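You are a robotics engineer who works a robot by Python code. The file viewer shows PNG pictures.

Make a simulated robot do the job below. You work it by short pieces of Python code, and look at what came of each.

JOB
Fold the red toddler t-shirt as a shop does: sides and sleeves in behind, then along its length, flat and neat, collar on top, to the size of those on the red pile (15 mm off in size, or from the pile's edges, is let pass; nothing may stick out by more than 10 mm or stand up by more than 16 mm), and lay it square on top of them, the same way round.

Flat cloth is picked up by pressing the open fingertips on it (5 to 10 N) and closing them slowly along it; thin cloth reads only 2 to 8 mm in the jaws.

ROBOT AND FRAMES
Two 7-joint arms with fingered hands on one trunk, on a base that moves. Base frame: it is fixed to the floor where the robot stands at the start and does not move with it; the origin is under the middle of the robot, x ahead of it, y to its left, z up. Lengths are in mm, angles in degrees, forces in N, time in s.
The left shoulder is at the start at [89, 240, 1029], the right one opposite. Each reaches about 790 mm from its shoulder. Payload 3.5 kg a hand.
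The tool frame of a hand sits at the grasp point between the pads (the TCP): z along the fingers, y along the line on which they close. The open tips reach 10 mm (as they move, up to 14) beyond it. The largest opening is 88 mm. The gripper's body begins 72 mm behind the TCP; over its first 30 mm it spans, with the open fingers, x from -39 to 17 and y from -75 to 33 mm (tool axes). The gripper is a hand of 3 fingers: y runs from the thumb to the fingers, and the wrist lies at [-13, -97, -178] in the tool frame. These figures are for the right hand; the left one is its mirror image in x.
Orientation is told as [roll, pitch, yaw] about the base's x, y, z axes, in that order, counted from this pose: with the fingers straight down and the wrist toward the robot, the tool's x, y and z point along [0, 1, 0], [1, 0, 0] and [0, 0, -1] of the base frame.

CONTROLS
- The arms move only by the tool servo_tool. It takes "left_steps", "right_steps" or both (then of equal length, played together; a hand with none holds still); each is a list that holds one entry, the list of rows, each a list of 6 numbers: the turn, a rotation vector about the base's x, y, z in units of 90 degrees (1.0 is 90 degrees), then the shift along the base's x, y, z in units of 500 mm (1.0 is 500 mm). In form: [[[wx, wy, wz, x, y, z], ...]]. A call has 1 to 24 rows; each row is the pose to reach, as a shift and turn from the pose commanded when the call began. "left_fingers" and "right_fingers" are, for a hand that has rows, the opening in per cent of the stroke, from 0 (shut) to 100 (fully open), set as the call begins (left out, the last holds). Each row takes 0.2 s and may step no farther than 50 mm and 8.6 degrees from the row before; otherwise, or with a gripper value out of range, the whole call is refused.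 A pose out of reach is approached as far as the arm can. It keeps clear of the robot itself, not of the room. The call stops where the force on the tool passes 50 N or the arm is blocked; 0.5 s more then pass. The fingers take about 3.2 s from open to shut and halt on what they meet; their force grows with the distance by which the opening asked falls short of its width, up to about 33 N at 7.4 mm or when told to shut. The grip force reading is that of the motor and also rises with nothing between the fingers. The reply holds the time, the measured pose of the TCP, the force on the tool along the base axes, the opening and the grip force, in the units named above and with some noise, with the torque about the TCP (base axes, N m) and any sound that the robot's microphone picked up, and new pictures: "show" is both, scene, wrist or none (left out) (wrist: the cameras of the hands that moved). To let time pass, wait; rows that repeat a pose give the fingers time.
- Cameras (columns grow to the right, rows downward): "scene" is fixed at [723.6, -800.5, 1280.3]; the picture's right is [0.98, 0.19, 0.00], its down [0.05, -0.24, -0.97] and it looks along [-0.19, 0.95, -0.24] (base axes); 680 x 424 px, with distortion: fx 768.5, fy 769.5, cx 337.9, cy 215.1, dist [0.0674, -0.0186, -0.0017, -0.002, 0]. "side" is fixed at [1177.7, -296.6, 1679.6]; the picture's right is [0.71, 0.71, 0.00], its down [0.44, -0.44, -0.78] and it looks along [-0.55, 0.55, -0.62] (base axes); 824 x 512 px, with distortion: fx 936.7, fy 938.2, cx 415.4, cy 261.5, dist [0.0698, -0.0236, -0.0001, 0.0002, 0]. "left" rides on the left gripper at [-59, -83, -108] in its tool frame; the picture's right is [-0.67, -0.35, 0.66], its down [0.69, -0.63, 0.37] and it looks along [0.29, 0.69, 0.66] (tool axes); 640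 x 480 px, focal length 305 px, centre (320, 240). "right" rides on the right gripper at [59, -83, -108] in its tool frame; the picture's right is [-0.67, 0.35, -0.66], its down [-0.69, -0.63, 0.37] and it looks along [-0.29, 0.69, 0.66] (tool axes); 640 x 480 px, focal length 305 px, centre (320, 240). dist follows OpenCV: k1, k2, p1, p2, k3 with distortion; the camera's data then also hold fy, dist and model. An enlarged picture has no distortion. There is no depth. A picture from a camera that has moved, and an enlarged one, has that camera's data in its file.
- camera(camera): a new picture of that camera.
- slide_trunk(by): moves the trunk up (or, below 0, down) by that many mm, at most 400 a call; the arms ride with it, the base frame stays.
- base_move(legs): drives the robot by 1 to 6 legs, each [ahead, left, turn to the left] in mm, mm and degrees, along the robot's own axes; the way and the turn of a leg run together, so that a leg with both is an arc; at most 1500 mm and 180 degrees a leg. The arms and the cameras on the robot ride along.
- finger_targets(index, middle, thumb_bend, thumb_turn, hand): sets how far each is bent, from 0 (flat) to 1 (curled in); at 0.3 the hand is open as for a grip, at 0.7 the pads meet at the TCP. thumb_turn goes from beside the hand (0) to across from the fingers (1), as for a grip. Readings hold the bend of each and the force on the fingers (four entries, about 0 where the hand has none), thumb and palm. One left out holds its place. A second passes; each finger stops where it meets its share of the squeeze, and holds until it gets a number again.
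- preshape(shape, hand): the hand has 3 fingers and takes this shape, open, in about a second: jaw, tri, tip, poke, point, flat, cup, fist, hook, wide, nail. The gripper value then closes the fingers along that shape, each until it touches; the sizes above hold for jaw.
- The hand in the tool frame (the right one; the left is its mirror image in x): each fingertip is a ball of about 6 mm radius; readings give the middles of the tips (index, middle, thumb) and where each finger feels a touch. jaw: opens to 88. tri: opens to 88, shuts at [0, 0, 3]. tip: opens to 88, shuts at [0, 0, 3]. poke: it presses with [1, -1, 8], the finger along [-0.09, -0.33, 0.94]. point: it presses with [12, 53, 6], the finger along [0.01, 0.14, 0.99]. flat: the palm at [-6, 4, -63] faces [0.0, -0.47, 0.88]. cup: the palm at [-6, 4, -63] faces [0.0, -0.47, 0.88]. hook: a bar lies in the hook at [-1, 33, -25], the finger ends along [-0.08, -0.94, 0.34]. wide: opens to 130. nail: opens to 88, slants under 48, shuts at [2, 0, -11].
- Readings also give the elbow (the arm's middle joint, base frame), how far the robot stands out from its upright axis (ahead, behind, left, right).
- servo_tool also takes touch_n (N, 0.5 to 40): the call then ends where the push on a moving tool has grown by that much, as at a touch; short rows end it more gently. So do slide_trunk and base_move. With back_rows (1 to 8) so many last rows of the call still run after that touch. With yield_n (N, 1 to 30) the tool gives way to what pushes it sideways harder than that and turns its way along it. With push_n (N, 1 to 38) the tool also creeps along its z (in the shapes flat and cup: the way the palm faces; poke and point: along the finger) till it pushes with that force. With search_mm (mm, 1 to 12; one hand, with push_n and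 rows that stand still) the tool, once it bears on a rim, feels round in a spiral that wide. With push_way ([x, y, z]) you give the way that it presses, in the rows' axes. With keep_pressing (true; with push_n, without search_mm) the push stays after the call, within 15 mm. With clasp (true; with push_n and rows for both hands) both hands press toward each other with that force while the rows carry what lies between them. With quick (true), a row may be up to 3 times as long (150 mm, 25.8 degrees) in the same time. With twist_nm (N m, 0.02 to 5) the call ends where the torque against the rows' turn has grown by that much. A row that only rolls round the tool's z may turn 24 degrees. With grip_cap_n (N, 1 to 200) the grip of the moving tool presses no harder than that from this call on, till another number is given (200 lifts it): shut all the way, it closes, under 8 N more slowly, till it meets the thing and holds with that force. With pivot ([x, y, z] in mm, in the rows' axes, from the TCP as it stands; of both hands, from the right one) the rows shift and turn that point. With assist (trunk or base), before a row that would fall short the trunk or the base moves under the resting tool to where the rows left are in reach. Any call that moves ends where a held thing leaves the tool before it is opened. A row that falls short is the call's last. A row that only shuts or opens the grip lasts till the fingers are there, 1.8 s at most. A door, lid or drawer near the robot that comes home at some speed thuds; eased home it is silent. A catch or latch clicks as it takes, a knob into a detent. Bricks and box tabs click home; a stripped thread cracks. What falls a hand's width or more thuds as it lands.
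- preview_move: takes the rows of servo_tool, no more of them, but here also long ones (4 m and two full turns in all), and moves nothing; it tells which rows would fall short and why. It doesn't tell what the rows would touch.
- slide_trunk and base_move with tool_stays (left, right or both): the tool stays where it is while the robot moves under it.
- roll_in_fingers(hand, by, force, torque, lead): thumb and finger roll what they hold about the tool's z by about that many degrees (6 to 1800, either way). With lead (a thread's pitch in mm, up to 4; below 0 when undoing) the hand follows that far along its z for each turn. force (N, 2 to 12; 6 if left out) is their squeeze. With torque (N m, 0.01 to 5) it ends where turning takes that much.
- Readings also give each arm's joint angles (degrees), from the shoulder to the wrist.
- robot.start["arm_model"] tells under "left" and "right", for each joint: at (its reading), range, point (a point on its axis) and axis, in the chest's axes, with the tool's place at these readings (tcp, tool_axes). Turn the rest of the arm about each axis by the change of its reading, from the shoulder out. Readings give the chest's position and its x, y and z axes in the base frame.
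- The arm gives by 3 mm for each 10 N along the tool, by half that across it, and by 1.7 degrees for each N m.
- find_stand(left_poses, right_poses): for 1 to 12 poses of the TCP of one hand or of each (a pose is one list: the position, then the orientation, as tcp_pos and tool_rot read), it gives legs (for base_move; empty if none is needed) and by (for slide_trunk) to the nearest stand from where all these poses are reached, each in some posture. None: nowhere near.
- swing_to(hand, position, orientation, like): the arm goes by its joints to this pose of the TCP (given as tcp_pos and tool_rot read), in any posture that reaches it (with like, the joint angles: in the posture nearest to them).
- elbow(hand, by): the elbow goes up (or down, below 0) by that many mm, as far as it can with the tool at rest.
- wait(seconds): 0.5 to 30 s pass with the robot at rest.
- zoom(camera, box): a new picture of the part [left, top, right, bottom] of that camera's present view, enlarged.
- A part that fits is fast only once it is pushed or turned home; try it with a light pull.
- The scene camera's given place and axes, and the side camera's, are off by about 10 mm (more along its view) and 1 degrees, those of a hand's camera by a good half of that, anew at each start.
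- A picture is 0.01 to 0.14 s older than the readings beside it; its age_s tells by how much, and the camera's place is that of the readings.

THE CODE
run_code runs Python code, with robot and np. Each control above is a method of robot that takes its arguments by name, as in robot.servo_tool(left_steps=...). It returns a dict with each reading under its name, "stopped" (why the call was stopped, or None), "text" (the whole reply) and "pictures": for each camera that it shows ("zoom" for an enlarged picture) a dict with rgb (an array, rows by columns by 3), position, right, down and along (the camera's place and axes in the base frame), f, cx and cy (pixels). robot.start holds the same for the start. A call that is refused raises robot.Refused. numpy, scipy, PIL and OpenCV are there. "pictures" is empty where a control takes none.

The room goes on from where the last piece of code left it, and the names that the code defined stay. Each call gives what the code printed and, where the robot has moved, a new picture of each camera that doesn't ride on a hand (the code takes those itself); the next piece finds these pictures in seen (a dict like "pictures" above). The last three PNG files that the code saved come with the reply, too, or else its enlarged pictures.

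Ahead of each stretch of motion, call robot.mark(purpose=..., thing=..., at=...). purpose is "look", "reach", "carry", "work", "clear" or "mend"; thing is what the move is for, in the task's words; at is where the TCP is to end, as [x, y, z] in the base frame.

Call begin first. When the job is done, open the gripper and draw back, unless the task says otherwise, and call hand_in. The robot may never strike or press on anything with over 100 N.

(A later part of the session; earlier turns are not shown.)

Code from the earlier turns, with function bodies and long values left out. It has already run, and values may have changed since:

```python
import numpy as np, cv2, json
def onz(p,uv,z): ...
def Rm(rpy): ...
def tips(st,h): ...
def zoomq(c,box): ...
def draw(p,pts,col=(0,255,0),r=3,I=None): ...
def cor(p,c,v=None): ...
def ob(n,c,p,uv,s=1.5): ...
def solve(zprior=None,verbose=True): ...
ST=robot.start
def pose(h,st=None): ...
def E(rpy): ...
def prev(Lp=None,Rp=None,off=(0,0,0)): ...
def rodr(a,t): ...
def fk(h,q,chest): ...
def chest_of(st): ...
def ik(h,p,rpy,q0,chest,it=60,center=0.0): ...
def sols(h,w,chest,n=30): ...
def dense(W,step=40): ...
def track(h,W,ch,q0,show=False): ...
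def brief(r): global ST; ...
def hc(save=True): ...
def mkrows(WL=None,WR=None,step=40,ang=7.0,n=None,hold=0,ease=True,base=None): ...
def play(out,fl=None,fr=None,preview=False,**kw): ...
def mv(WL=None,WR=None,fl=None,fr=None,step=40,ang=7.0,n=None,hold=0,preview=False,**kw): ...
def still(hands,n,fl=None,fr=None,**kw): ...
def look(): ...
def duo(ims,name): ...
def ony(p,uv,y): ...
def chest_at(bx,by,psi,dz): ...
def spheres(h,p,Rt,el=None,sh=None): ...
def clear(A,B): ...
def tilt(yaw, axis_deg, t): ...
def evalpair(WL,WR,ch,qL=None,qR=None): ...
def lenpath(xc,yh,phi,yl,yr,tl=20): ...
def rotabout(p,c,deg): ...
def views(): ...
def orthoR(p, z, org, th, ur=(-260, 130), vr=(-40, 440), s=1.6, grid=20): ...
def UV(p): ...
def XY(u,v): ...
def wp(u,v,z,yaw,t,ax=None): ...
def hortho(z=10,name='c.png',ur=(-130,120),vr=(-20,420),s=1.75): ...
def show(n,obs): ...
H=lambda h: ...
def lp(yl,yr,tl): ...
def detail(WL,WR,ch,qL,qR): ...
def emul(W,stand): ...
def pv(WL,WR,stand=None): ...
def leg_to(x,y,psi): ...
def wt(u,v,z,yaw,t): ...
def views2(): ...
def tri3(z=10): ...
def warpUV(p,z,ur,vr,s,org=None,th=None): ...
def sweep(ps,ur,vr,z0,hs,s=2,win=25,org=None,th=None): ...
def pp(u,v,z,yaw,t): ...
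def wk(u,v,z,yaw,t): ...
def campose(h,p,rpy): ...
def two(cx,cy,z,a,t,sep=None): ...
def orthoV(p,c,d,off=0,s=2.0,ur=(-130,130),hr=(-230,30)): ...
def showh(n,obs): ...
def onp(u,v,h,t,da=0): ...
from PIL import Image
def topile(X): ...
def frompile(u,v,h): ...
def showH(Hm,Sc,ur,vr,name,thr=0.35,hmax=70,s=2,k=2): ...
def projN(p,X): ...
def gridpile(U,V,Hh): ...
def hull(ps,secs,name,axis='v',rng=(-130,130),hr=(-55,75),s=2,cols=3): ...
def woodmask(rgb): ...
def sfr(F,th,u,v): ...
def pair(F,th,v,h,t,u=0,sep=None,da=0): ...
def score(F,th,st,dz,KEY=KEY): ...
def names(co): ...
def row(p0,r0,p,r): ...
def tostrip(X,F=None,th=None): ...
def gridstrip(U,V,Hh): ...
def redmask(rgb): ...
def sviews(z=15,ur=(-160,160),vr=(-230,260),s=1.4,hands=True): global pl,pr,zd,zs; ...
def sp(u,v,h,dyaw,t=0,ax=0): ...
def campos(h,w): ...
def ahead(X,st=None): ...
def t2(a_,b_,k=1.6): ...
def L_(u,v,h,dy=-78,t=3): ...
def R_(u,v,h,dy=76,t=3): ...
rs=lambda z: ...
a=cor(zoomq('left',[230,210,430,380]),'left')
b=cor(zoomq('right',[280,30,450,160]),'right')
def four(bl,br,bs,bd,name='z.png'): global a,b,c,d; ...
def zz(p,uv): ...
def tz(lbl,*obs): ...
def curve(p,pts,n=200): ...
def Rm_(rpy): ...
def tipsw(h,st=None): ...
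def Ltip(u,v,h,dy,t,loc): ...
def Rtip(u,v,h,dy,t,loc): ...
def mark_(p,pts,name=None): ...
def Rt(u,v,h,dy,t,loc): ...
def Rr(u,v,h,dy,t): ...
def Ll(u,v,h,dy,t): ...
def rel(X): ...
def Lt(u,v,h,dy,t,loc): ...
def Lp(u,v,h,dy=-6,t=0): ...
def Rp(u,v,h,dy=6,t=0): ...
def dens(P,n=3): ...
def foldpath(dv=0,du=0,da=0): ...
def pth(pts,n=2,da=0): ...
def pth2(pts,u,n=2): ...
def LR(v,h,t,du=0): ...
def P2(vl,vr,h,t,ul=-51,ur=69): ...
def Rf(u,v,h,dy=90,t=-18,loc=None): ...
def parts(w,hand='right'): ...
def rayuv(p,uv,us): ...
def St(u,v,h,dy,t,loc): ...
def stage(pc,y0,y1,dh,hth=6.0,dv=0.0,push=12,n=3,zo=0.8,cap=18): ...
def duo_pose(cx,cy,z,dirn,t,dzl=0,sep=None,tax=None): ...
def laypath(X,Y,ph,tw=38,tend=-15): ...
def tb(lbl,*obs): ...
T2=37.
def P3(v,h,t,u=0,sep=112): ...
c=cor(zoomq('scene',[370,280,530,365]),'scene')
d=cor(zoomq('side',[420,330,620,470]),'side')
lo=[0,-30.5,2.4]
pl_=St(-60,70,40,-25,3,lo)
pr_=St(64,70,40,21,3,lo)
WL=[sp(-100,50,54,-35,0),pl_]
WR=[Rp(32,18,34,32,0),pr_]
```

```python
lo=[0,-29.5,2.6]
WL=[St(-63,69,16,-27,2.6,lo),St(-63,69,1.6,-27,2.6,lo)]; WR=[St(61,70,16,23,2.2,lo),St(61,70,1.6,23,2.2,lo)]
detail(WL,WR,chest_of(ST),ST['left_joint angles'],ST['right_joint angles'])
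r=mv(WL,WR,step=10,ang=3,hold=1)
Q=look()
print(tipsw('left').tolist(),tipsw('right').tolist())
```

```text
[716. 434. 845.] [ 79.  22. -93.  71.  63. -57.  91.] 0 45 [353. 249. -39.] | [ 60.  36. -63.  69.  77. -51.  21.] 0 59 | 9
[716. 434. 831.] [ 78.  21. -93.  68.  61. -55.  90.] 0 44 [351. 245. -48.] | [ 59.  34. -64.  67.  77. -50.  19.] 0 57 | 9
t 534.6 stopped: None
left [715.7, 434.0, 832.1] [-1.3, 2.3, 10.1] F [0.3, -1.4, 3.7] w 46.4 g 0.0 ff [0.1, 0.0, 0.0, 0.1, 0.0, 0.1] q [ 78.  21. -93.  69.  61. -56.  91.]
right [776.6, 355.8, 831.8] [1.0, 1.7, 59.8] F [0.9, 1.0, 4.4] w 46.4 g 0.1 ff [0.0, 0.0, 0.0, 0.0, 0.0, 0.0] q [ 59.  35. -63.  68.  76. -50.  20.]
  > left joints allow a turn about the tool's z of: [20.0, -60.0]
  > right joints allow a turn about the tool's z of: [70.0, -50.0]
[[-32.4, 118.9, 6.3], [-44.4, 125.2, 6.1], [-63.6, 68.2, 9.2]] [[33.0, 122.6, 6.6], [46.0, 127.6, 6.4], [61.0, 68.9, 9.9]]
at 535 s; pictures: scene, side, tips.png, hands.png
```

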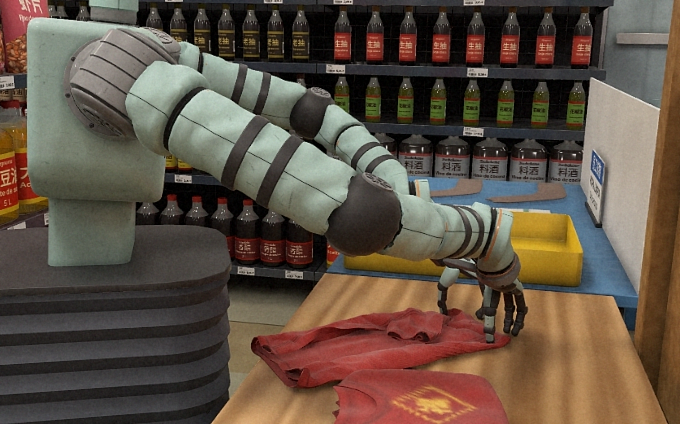

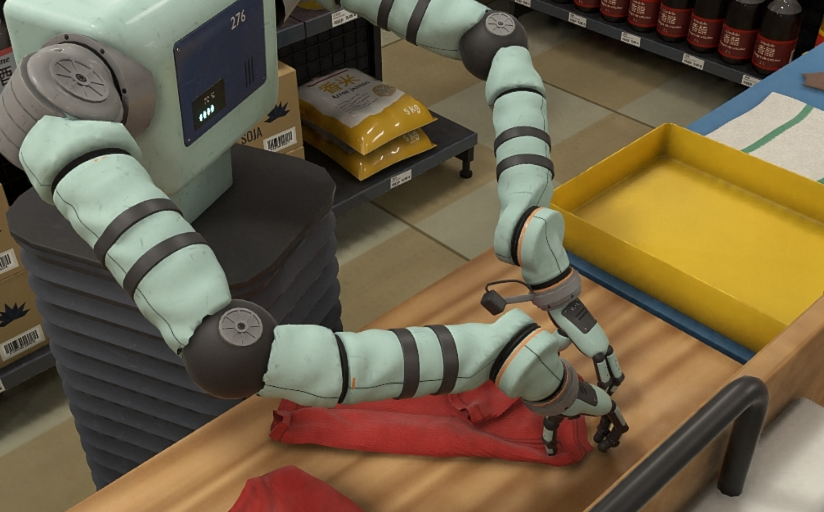

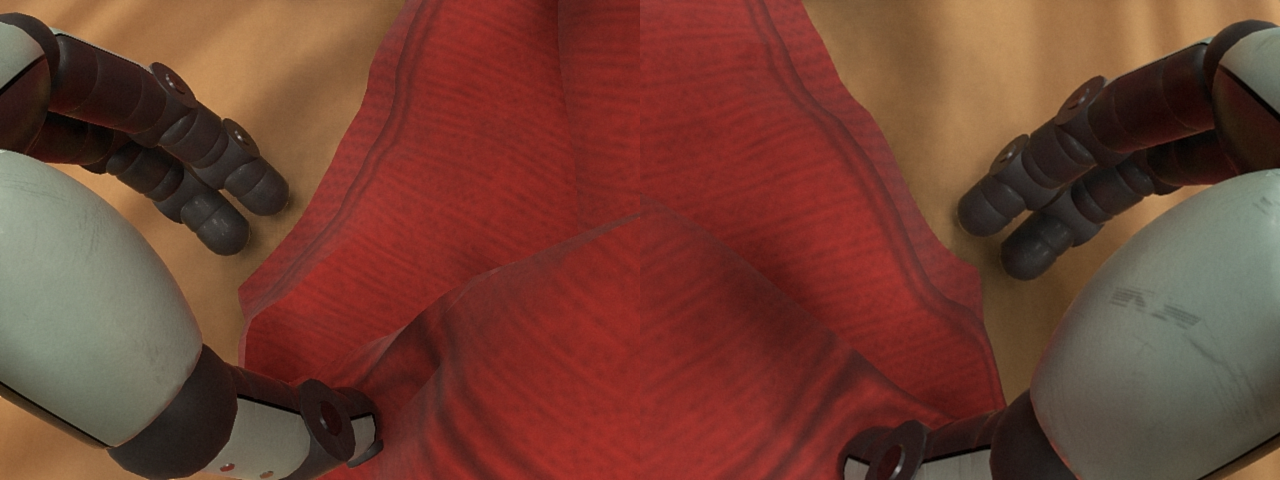

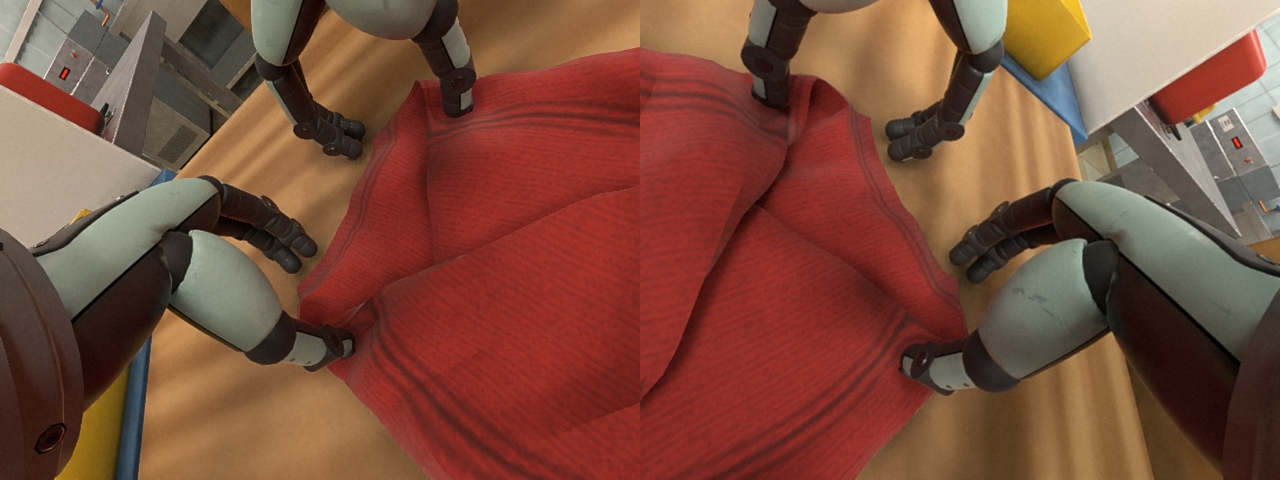

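```python
ys=[28,25.3,22.5,19.7,17,14.2,11.5,9,7.5,7.5,7.5]; ts=[4.2,4.8,5.5,6.4,7.6,9.2,11,12,12,12,12]
dv=np.minimum(np.arange(1,12),8)*1.5
BL=np.array([St(-63.3+0.15*d_,68.5+d_,3.2,-27,t,[0,-y,2.6]) for y,t,d_ in zip(ys,ts,dv)])
BR=np.array([St(61-0.15*d_,69.2+d_,3.7,23,t,[0,-y,2.6]) for y,t,d_ in zip(ys,ts,dv)])
robot.mark(purpose='work',thing='red toddler t-shirt, pinch the shoulders',at=[float(x) for x in BL[-1][:3]])
r=play({'left':BL,'right':BR},fl=0,fr=0,push_n=9,grip_cap_n=16)
Q=look()
print(tipsw('left').tolist(),tipsw('right').tolist(),ST['left_fingertips'],ST['right_fingertips'])
c=cor(zoomq('scene',[400,280,540,365]),'scene'); d=cor(zoomq('side',[480,340,650,480]),'side')
Image.fromarray(np.hstack([rs(c),rs(d)])).save('z.png')
```

```text
t 537.3 stopped: None
left [703.8, 435.4, 832.0] [-5.6, 10.5, 9.4] F [0.3, -0.3, 8.4] w 0.0 g 15.9 ff [0.0, 0.9, 0.0, 0.0, 0.0, 0.1] q [ 78.  22. -90.  66.  76. -55.  78.]
right [773.2, 346.2, 831.4] [4.6, 10.8, 60.7] F [1.0, 0.1, 8.7] w 0.0 g 15.5 ff [0.0, 0.1, 0.0, 0.0, 0.1, 0.0] q [ 62.  32. -63.  60.  90. -60.  15.]
  > left joints allow a turn about the tool's z of: [60.0, -60.0]
  > right joints allow a turn about the tool's z of: [80.0, -30.0]
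[[-50.0, 85.7, 7.1], [-65.0, 94.4, 5.5], [-61.9, 77.8, 8.3]] [[47.7, 87.7, 7.5], [64.5, 91.8, 4.8], [57.6, 79.7, 8.0]] [[-7.4, 3.1, 3.6], [10.0, 4.2, 3.3], [-0.4, -9.4, 4.0]] [[6.9, 2.4, 2.5], [-10.3, -0.1, 4.4], [1.0, -8.8, 3.7]]
at 538 s; pictures: scene, side, tips.png, hands.png, z.png
```

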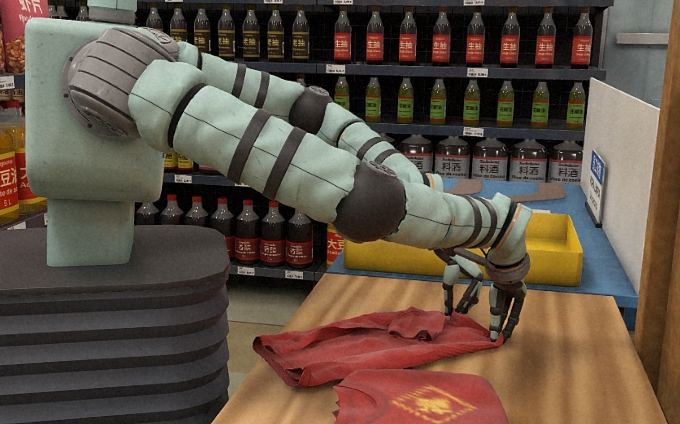

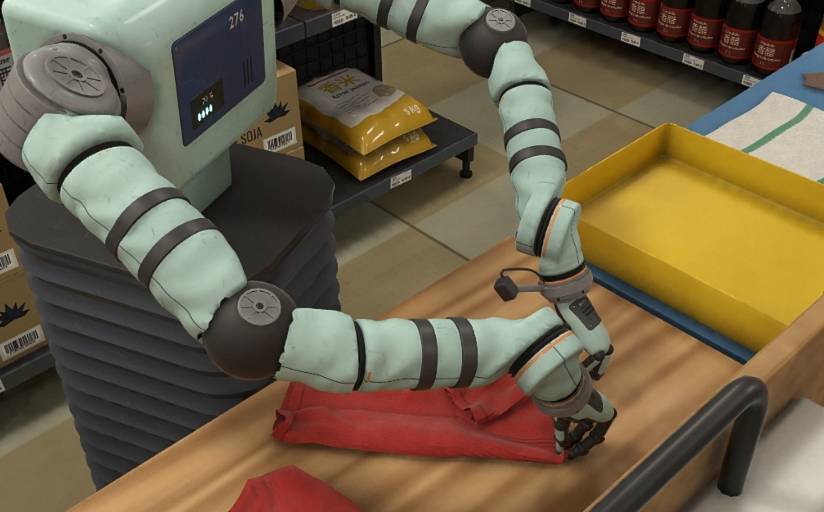

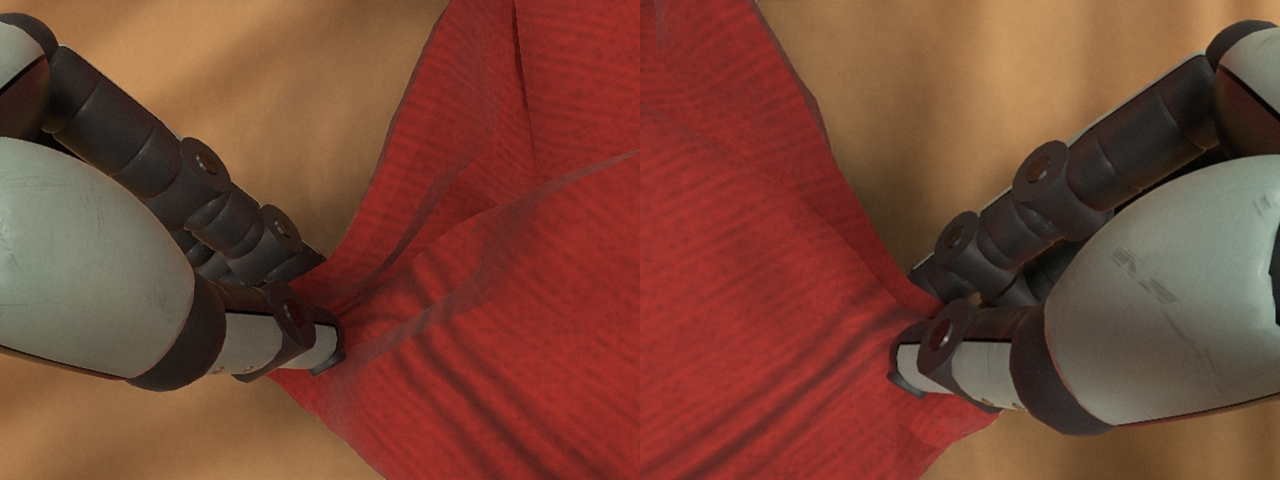

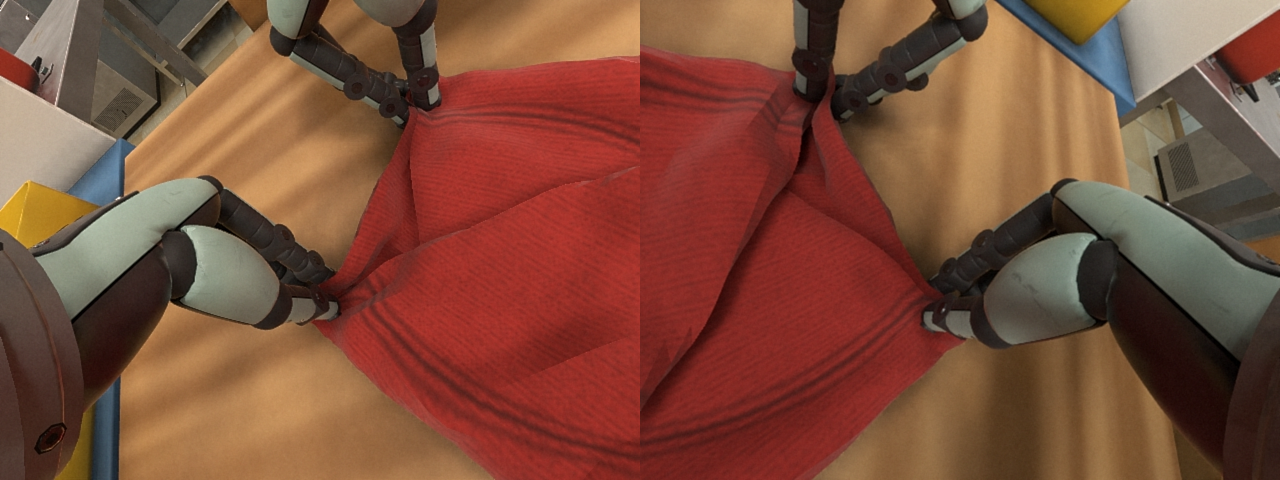

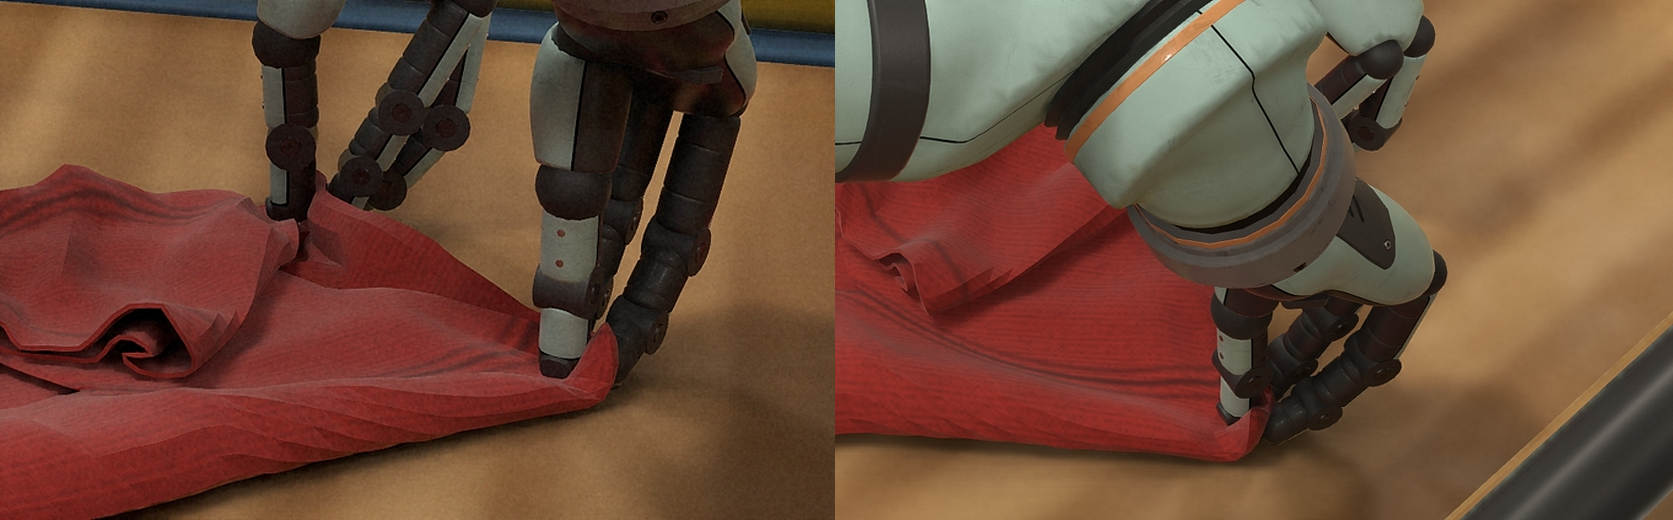

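```python
print(tostrip(pose('left')[0]),tostrip(pose('right')[0]))
def P4(v,h,t,u=0,sep=111): return sp(u-sep/2,v,h,-27,t),sp(u+sep/2,v,h,23,t)
A_=[P4(96,14,11,-1,113),P4(120,24,8,0),P4(108,55,2,1),P4(70,82,-6,1),P4(25,88,-10,2)]
detail([w[0] for w in A_],[w[1] for w in A_],chest_of(ST),ST['left_joint angles'],ST['right_joint angles'])
x0,y0,p0=ST['robot x, y, heading']
for D in (150,170):
    st=(x0-D*np.cos(np.radians(T2)),y0-D*np.sin(np.radians(T2)),p0); print(np.round(st))
    B_=[P4(25-D,88,-10,2),P4(-165,60,-16,3),P4(-190,16,-22,3),P4(-225,14,-10,3),P4(-215,0,-4,3),P4(-150,150,0,3),P4(-70,220,0,3)]
    detail([w[0] for w in B_],[w[1] for w in B_],chest_at(*st,181),ST['left_joint angles'],ST['right_joint angles'])
```

```text
[-58.   87.   10.5] [55.  88.8  9.9]
[711. 440. 846.] [ 79.  22. -90.  65.  77. -55.  77.] 0 45 [353. 250. -40.] | [ 64.  31. -63.  59.  91. -61.  15.] 0 54 | 23
[732. 453. 856.] [ 80.  21. -90.  61.  76. -54.  74.] 0 44 [354. 244. -36.] | [ 66.  29. -61.  53.  90. -59.  11.] 0 51 | 21
[723. 445. 886.] [ 83.  26. -92.  74.  68. -59.  89.] 0 49 [356. 259. -11.] | [ 64.  37. -62.  70.  83. -55.  21.] 0 60 | 21
[692. 422. 914.] [ 86.  28. -94.  90.  58. -72. 108.] 0 51 [356. 268.   7.] | [ 59.  48. -62.  91.  68. -52.  35.] 0 53 | 21
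[657. 394. 920.] [ 86.  27. -95. 100.  56. -84. 121.] 0 44 [357. 262.   7.] | [ 52.  55. -60. 106.  57. -52.  45.] 0 38 | 21
[ 70. 144.  22.]
[537. 304. 920.] [ 85.  27. -94.  98.  55. -84. 120.] 0 46 [357. 262.  -0.] | [ 52.  54. -60. 104.  57. -51.  43.] 0 40 | 21
[506. 279. 892.] [ 82.  21. -98. 102.  49. -96. 132.] 0 40 [355. 242. -30.] | [ 40.  57. -57. 113.  38. -47.  49.] 0 31 | 21
[486. 264. 848.] [  76.   15. -104.   98.   42. -105.  140.] 0 32 [344. 220. -74.] | [ 27.  53. -53. 112.  18. -39.  51.] 0 32 | 21
[458. 243. 846.] [  76.   16. -100.  103.   50.  -99.  137.] 0 35 [346. 227. -68.] | [ 33.  59. -59. 117.  36. -48.  52.] 0 27 | 21
[466. 249. 832.] [  76.   18. -100.   99.   50.  -88.  131.] 0 41 [347. 235. -64.] | [ 39.  57. -63. 111.  45. -49.  49.] 0 33 | 21
[518. 288. 982.] [ 92.  31. -88. 103.  74. -84. 114.] 0 41 [355. 273.  45.] | [ 64.  61. -62. 109.  81. -63.  45.] 0 35 | 21
[ 582.  337. 1052.] [ 97.  35. -83.  89.  84. -78.  94.] 0 55 [349. 282.  78.] | [ 77.  52. -62.  89.  95. -68.  35.] 0 55 | 21
[ 54. 131.  22.]
[521. 292. 920.] [ 85.  27. -94.  98.  55. -84. 120.] 0 46 [357. 262.  -0.] | [ 52.  54. -60. 104.  57. -51.  43.] 0 40 | 21
[506. 279. 892.] [ 82.  22. -98.  99.  48. -92. 129.] 0 43 [355. 247. -27.] | [ 43.  54. -57. 108.  40. -46.  47.] 0 36 | 21
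[486. 264. 848.] [  76.   16. -103.   96.   40. -100.  137.] 0 35 [346. 226. -70.] | [ 30.  51. -53. 108.  20. -38.  48.] 0 36 | 21
[458. 243. 846.] [  76.   18. -100.  100.   48.  -95.  134.] 0 38 [348. 234. -64.] | [ 36.  57. -59. 113.  38. -47.  50.] 0 31 | 21
[466. 249. 832.] [ 76.  19. -99.  97.  50. -84. 127.] 0 42 [348. 240. -61.] | [ 42.  55. -64. 107.  48. -48.  46.] 0 37 | 21
[518. 288. 982.] [ 92.  32. -89. 100.  74. -80. 110.] 0 44 [354. 275.  47.] | [ 66.  58. -64. 104.  82. -62.  43.] 0 40 | 21
[ 582.  337. 1052.] [ 97.  34. -84.  85.  85. -75.  89.] 0 57 [350. 278.  78.] | [ 79.  49. -63.  83.  97. -68.  31.] 0 61 | 21
at 538 s; pictures: none, as the robot has not moved
```

```python
import inspect
Q=look(); sviews(12,(-160,160),(-320,200),1.3,True)
print(np.round(A_,1))
print(tipsw('left'),tipsw('right'))
brief(ST)
```

```text
[[[711.3 440.4 845.5  -5.    9.8   9.6]
  [779.3 350.2 845.5   4.3  10.1  60.4]]

 [[731.7 453.3 855.5  -3.7   7.1   9.8]
  [798.5 364.6 855.5   3.1   7.4  60.2]]

 [[722.7 445.2 886.5  -0.9   1.8  10. ]
  [789.5 356.6 886.5   0.8   1.8  60. ]]

 [[692.3 422.4 913.5   2.7  -5.3   9.9]
  [759.1 333.7 913.5  -2.4  -5.5  60.1]]

 [[657.  394.5 919.5   4.6  -8.9   9.6]
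  [723.8 305.8 919.5  -3.9  -9.2  60.3]]]
[[-50.   85.7   7.1]
 [-65.   94.4   5.5]
 [-61.9  77.8   8.3]] [[47.7 87.7  7.5]
 [64.5 91.8  4.8]
 [57.6 79.7  8. ]]
t 537.3 stopped: None
left [703.8, 435.4, 832.0] [-5.6, 10.5, 9.4] F [0.3, -0.3, 8.4] w 0.0 g 15.9 ff [0.0, 0.9, 0.0, 0.0, 0.0, 0.1] q [ 78.  22. -90.  66.  76. -55.  78.]
right [773.2, 346.2, 831.4] [4.6, 10.8, 60.7] F [1.0, 0.1, 8.7] w 0.0 g 15.5 ff [0.0, 0.1, 0.0, 0.0, 0.1, 0.0] q [ 62.  32. -63.  60.  90. -60.  15.]
  > left joints allow a turn about the tool's z of: [60.0, -60.0]
  > right joints allow a turn about the tool's z of: [80.0, -30.0]
at 539 s; pictures: tips.png, hands.png, o.png
```

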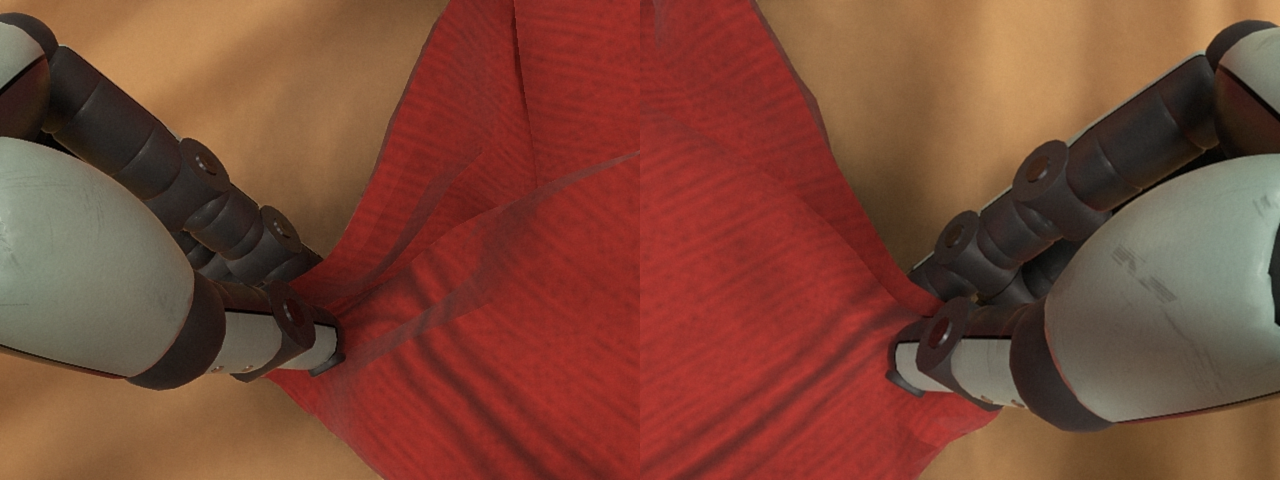

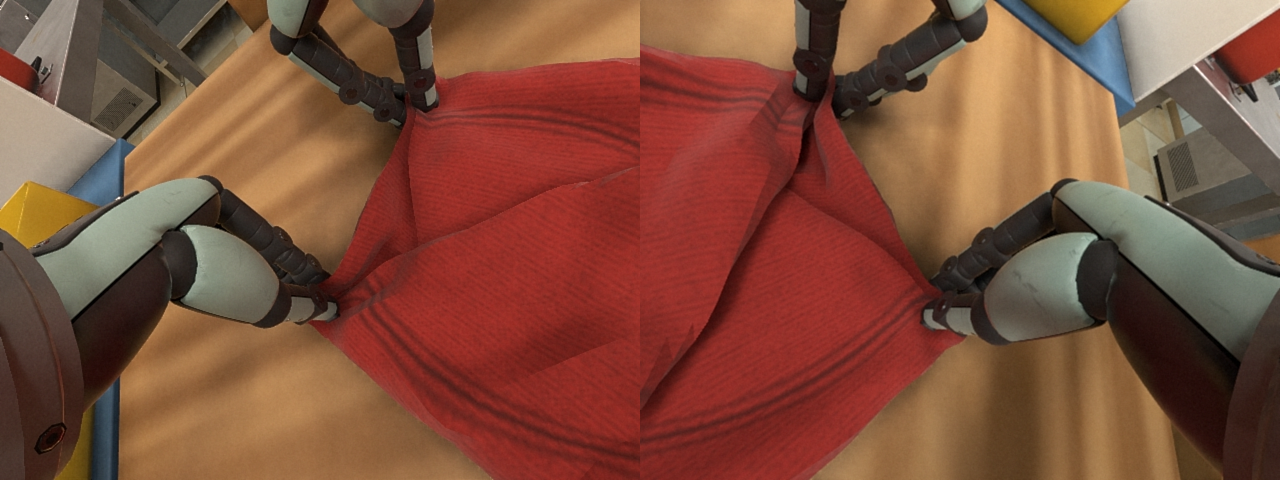

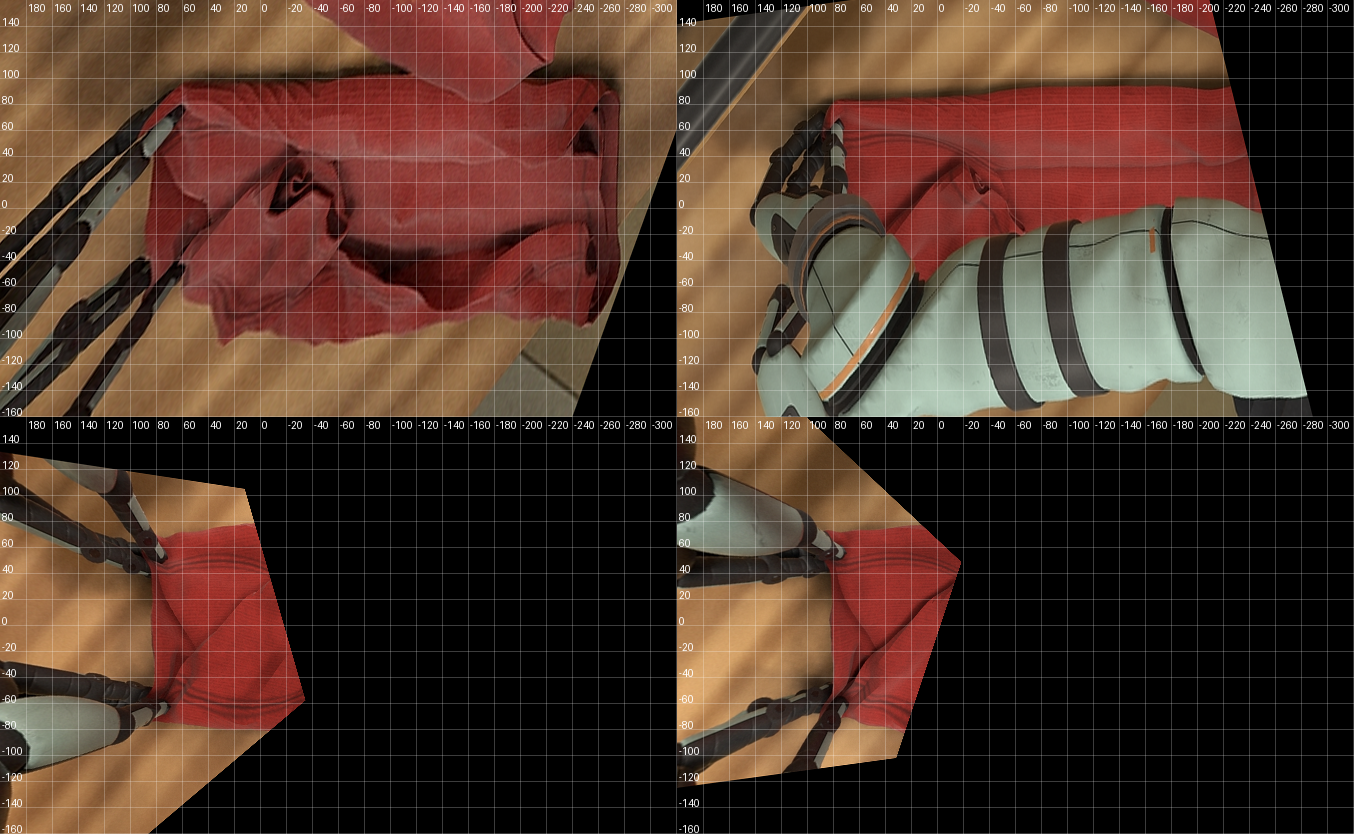

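```python
a=robot.camera(camera='scene')['pictures']['scene'];b=robot.camera(camera='side')['pictures']['side']
Image.fromarray(a['rgb']).save('a.png');Image.fromarray(b['rgb']).save('b.png')
```

```text
at 539 s; pictures: a.png, b.png
```

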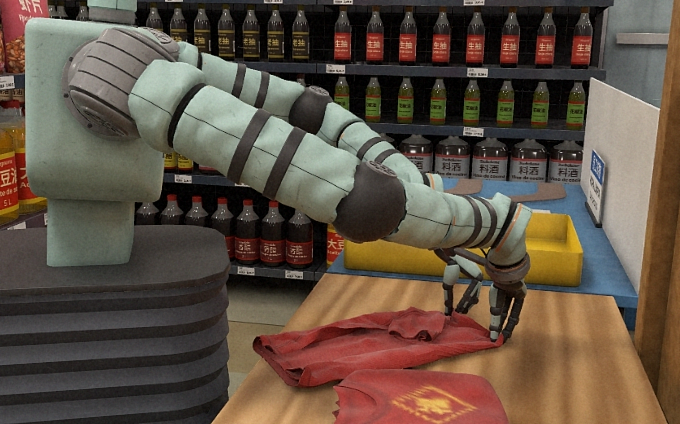

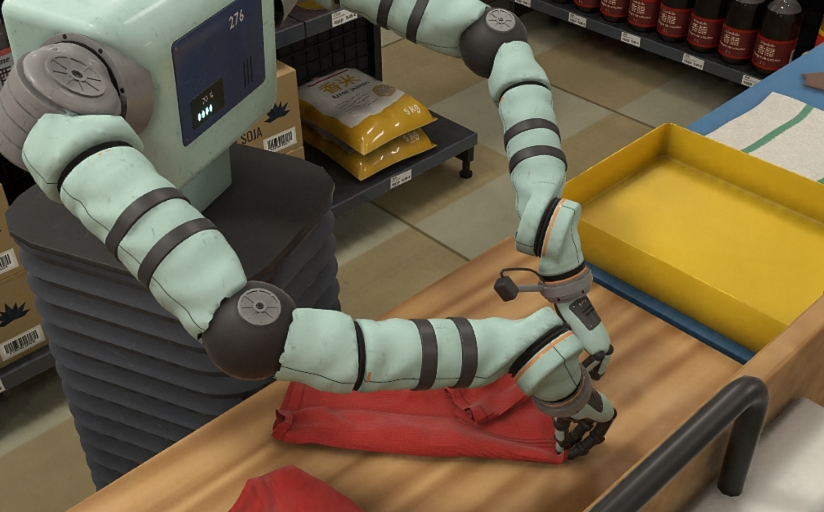

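```python
robot.mark(purpose="work",thing="red toddler t-shirt: fold along its length, shoulders over to the hem",at=[float(x) for x in np.round(P4(-190,16,-22,3)[1][:3])])
r=mv([w[0] for w in A_[:3]],[w[1] for w in A_[:3]],step=16,ang=5)
Q=look(); sviews(12,(-160,160),(-320,200),1.3,True)
```

```text
t 540.3 stopped: None
left [723.7, 446.2, 883.5] [-0.8, 2.0, 10.0] F [1.5, -1.3, 0.9] w 0.0 g 16.2 ff [0.0, 0.0, 0.0, 0.0, 0.0, 0.0] q [ 82.  26. -90.  75.  67. -61.  89.]
right [790.1, 355.7, 882.8] [1.2, 2.1, 59.8] F [0.2, 1.1, 1.2] w 0.0 g 16.2 ff [0.0, 0.1, 0.0, 0.0, 0.1, 0.0] q [ 63.  38. -61.  72.  82. -56.  22.]
  > left joints allow a turn about the tool's z of: [30.0, -70.0]
  > right joints allow a turn about the tool's z of: [70.0, -50.0]
at 540 s; pictures: scene, side, tips.png, hands.png, o.png
```

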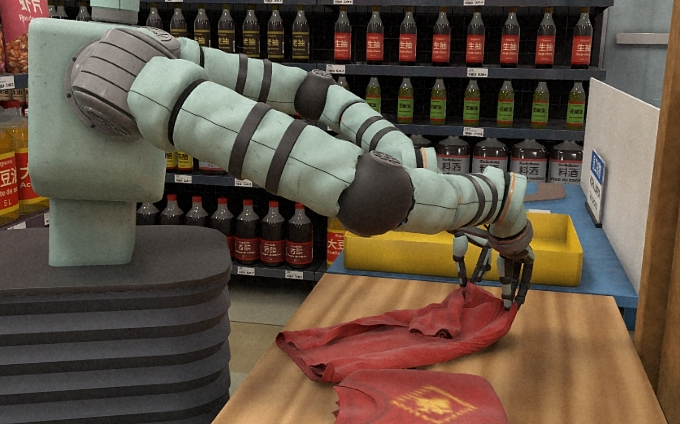

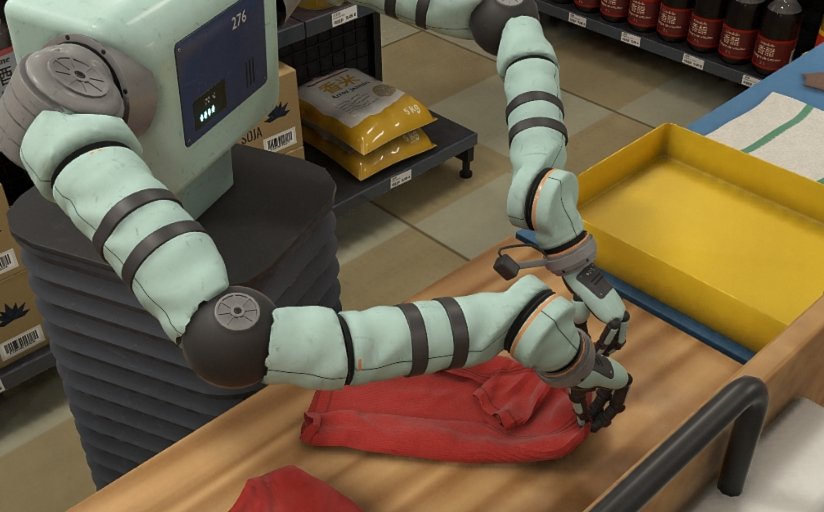

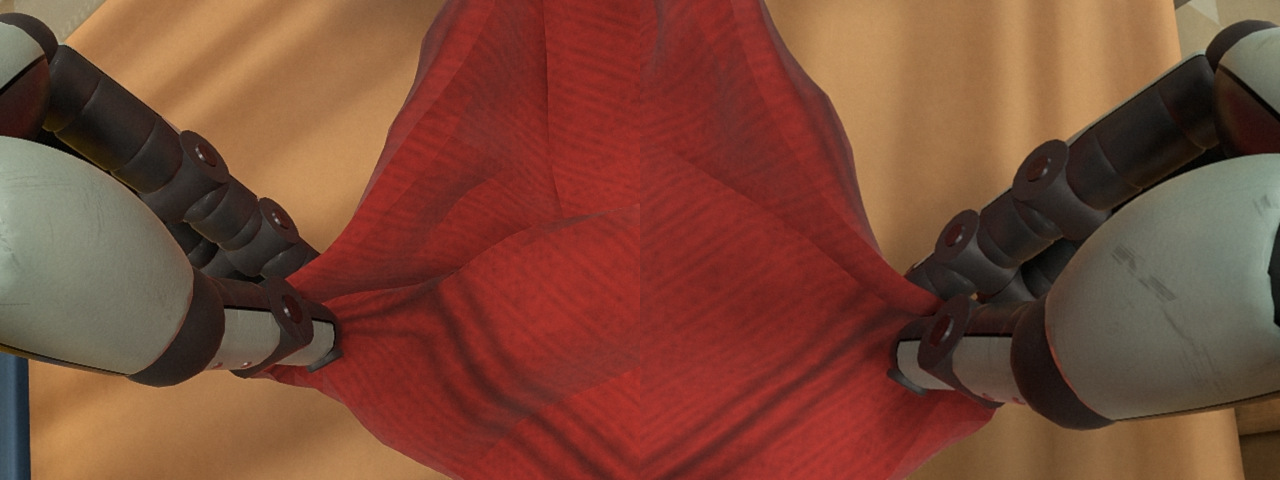

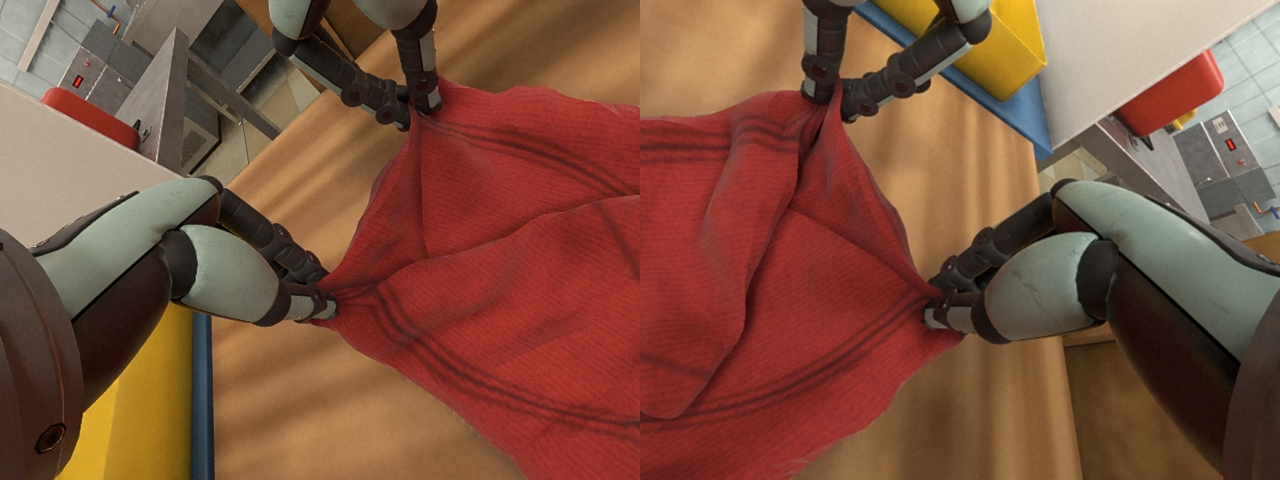

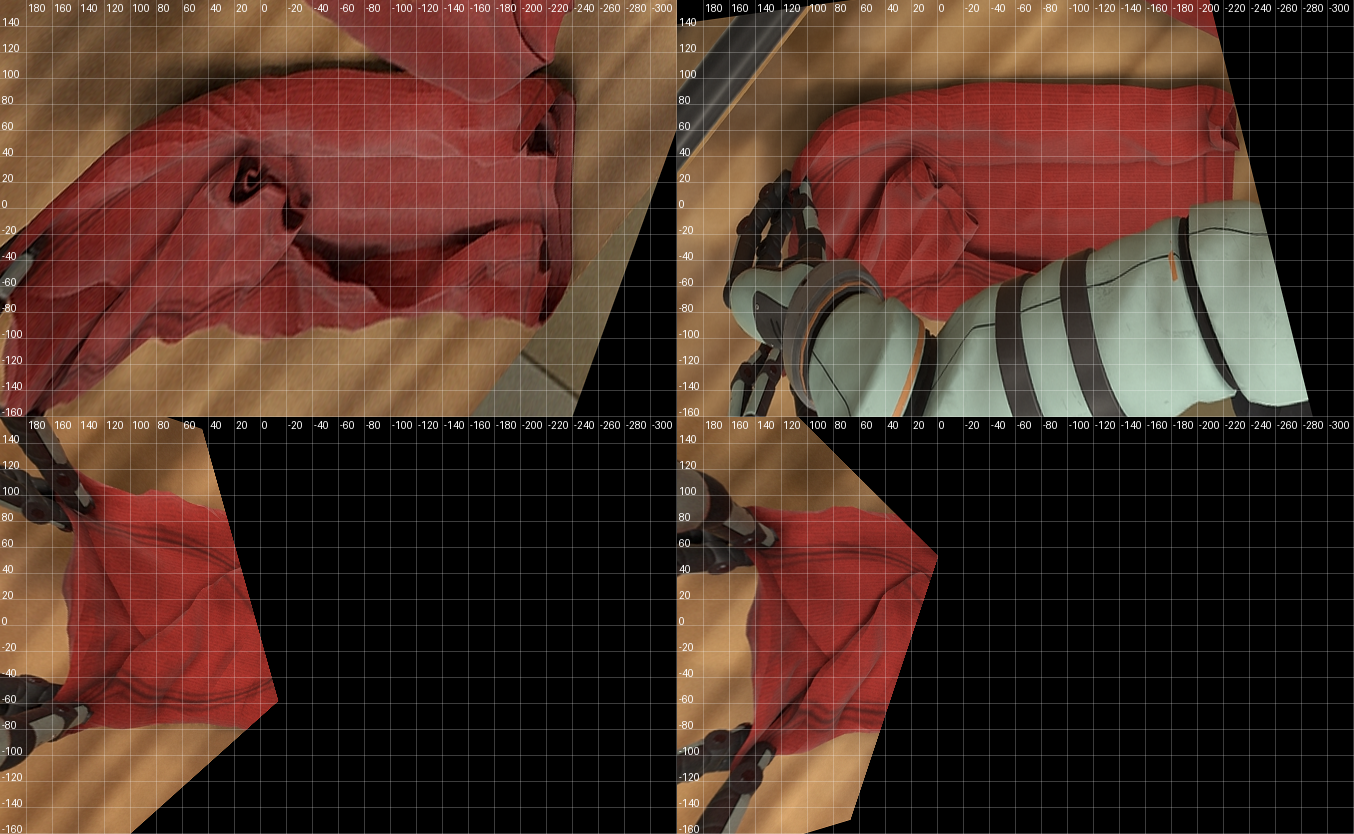

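```python
B_=[P4(130,44,-5,1),P4(160,34,-13,1),P4(160,55,-14,1),P4(120,82,-14,1),P4(70,90,-14,2)]
detail([w[0] for w in B_],[w[1] for w in B_],chest_of(ST),ST['left_joint angles'],ST['right_joint angles'])
pv([w[0] for w in B_],[w[1] for w in B_])
print(ST['robot x, y, heading'], ST['trunk travel'] if 'trunk travel' in ST else [k for k in ST if 'trunk' in k])
for k in ST:
    if 'trunk' in k or 'chest' in k or 'stands' in k: print(k,ST[k])
c=cor(zoomq('scene',[260,290,400,400]),'scene'); d=cor(zoomq('side',[280,360,420,470]),'side')
Image.fromarray(np.hstack([rs(c),rs(d)])).save('z.png')
```

```text
[740. 458. 876.] [ 81.  24. -92.  72.  56. -59.  92.] 0 47 [354. 257. -27.] | [ 61.  35. -60.  68.  74. -47.  18.] 0 58 | 21
[764. 477. 866.] [ 79.  21. -93.  66.  44. -56.  96.] 0 44 [352. 246. -42.] | [ 60.  31. -59.  61.  67. -35.  12.] 0 54 | 21
[764. 477. 886.] [ 80.  23. -92.  70.  45. -59.  97.] 0 46 [354. 253. -30.] | [ 60.  33. -58.  65.  65. -38.  15.] 0 56 | 21
[732. 452. 914.] [ 82.  27. -91.  83.  48. -71. 104.] 0 50 [355. 270. -15.] | [ 57.  41. -57.  82.  60. -45.  28.] 0 62 | 21
[693. 422. 922.] [ 82.  28. -90.  94.  50. -82. 113.] 0 50 [354. 273. -15.] | [ 52.  48. -55.  97.  55. -50.  37.] 0 47 | 21
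['every row is in reach']
[189.7, 233.9, 22.2] ['trunk travel left (down, up)']
trunk travel left (down, up) [-289.0, 166.0]
stands out [640.0, 260.0, 340.0, 420.0]
chest position [190.1, 232.1, 1214.0]
chest axes [[0.9233, 0.3762, -0.0775], [-0.3773, 0.9261, 0.0005], [0.0719, 0.0288, 0.997]]
at 540 s; pictures: scene, side, z.png
```

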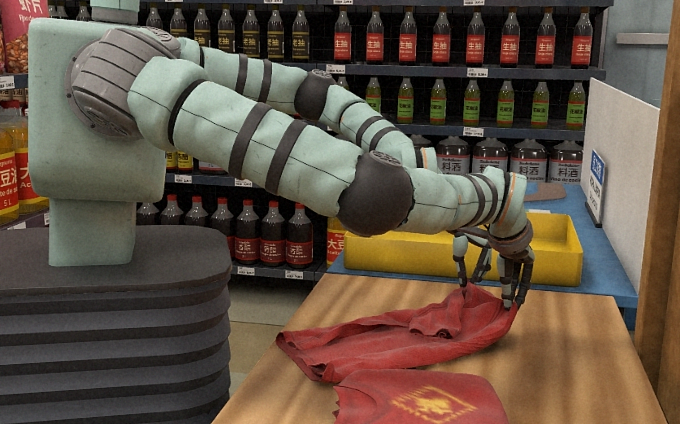

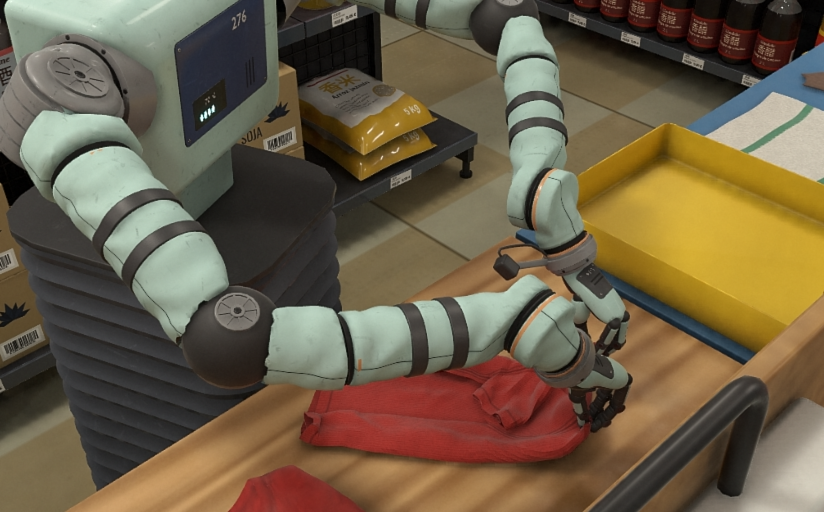

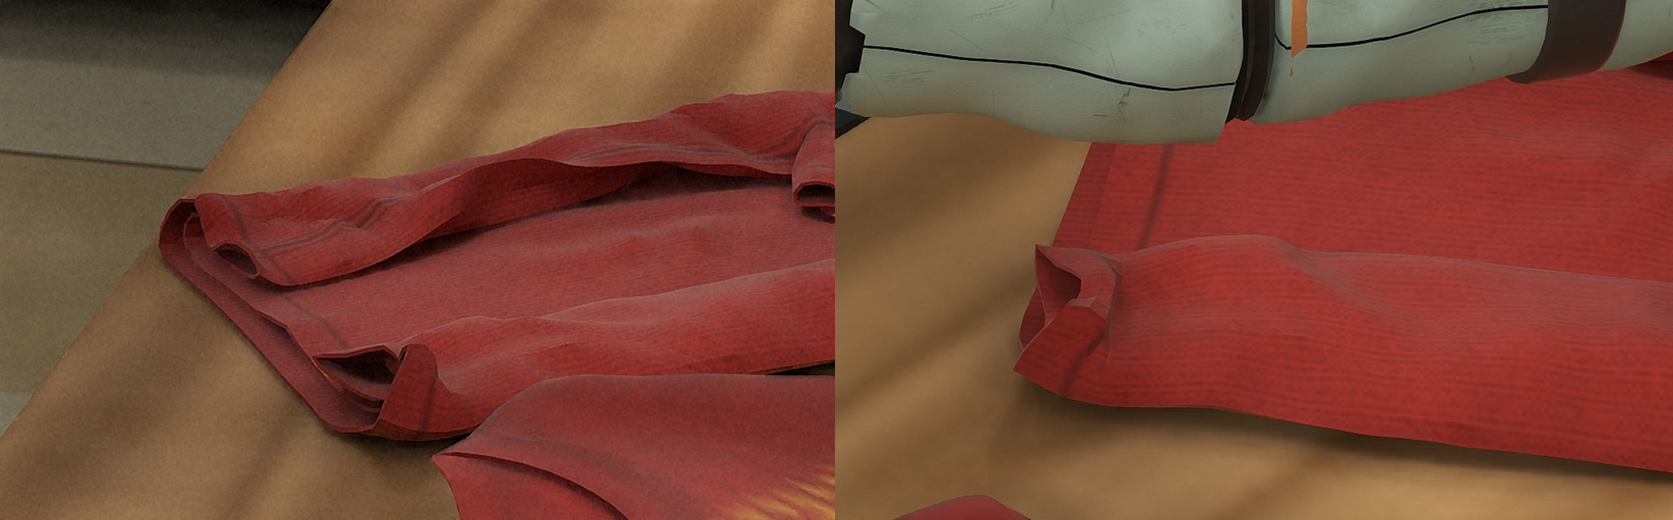

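```python
B_=[P4(132,42,-5,1),P4(160,33,-12,1),P4(152,56,-13,1),P4(118,80,-13,1),P4(75,88,-13,2)]
r=mv([w[0] for w in B_],[w[1] for w in B_],step=18,ang=5)
Q=look(); sviews(12,(-160,160),(-260,220),1.3,True)
```

```text
t 543.3 stopped: None
left [696.1, 423.8, 919.3] [6.0, -11.4, 9.3] F [0.5, -0.5, 0.4] w 0.0 g 16.2 ff [0.0, 0.0, 0.1, 0.0, 0.0, 0.0] q [ 82.  28. -90.  93.  51. -81. 112.]
right [763.8, 335.0, 919.6] [-5.6, -11.8, 60.9] F [-0.7, 2.0, 0.9] w 0.0 g 16.0 ff [0.0, 0.0, 0.0, 0.0, 0.1, 0.0] q [ 52.  48. -54.  96.  57. -51.  36.]
  > left joints allow a turn about the tool's z of: [50.0, -60.0]
  > right joints allow a turn about the tool's z of: [80.0, -240.0]
at 543 s; pictures: scene, side, tips.png, hands.png, o.png
```

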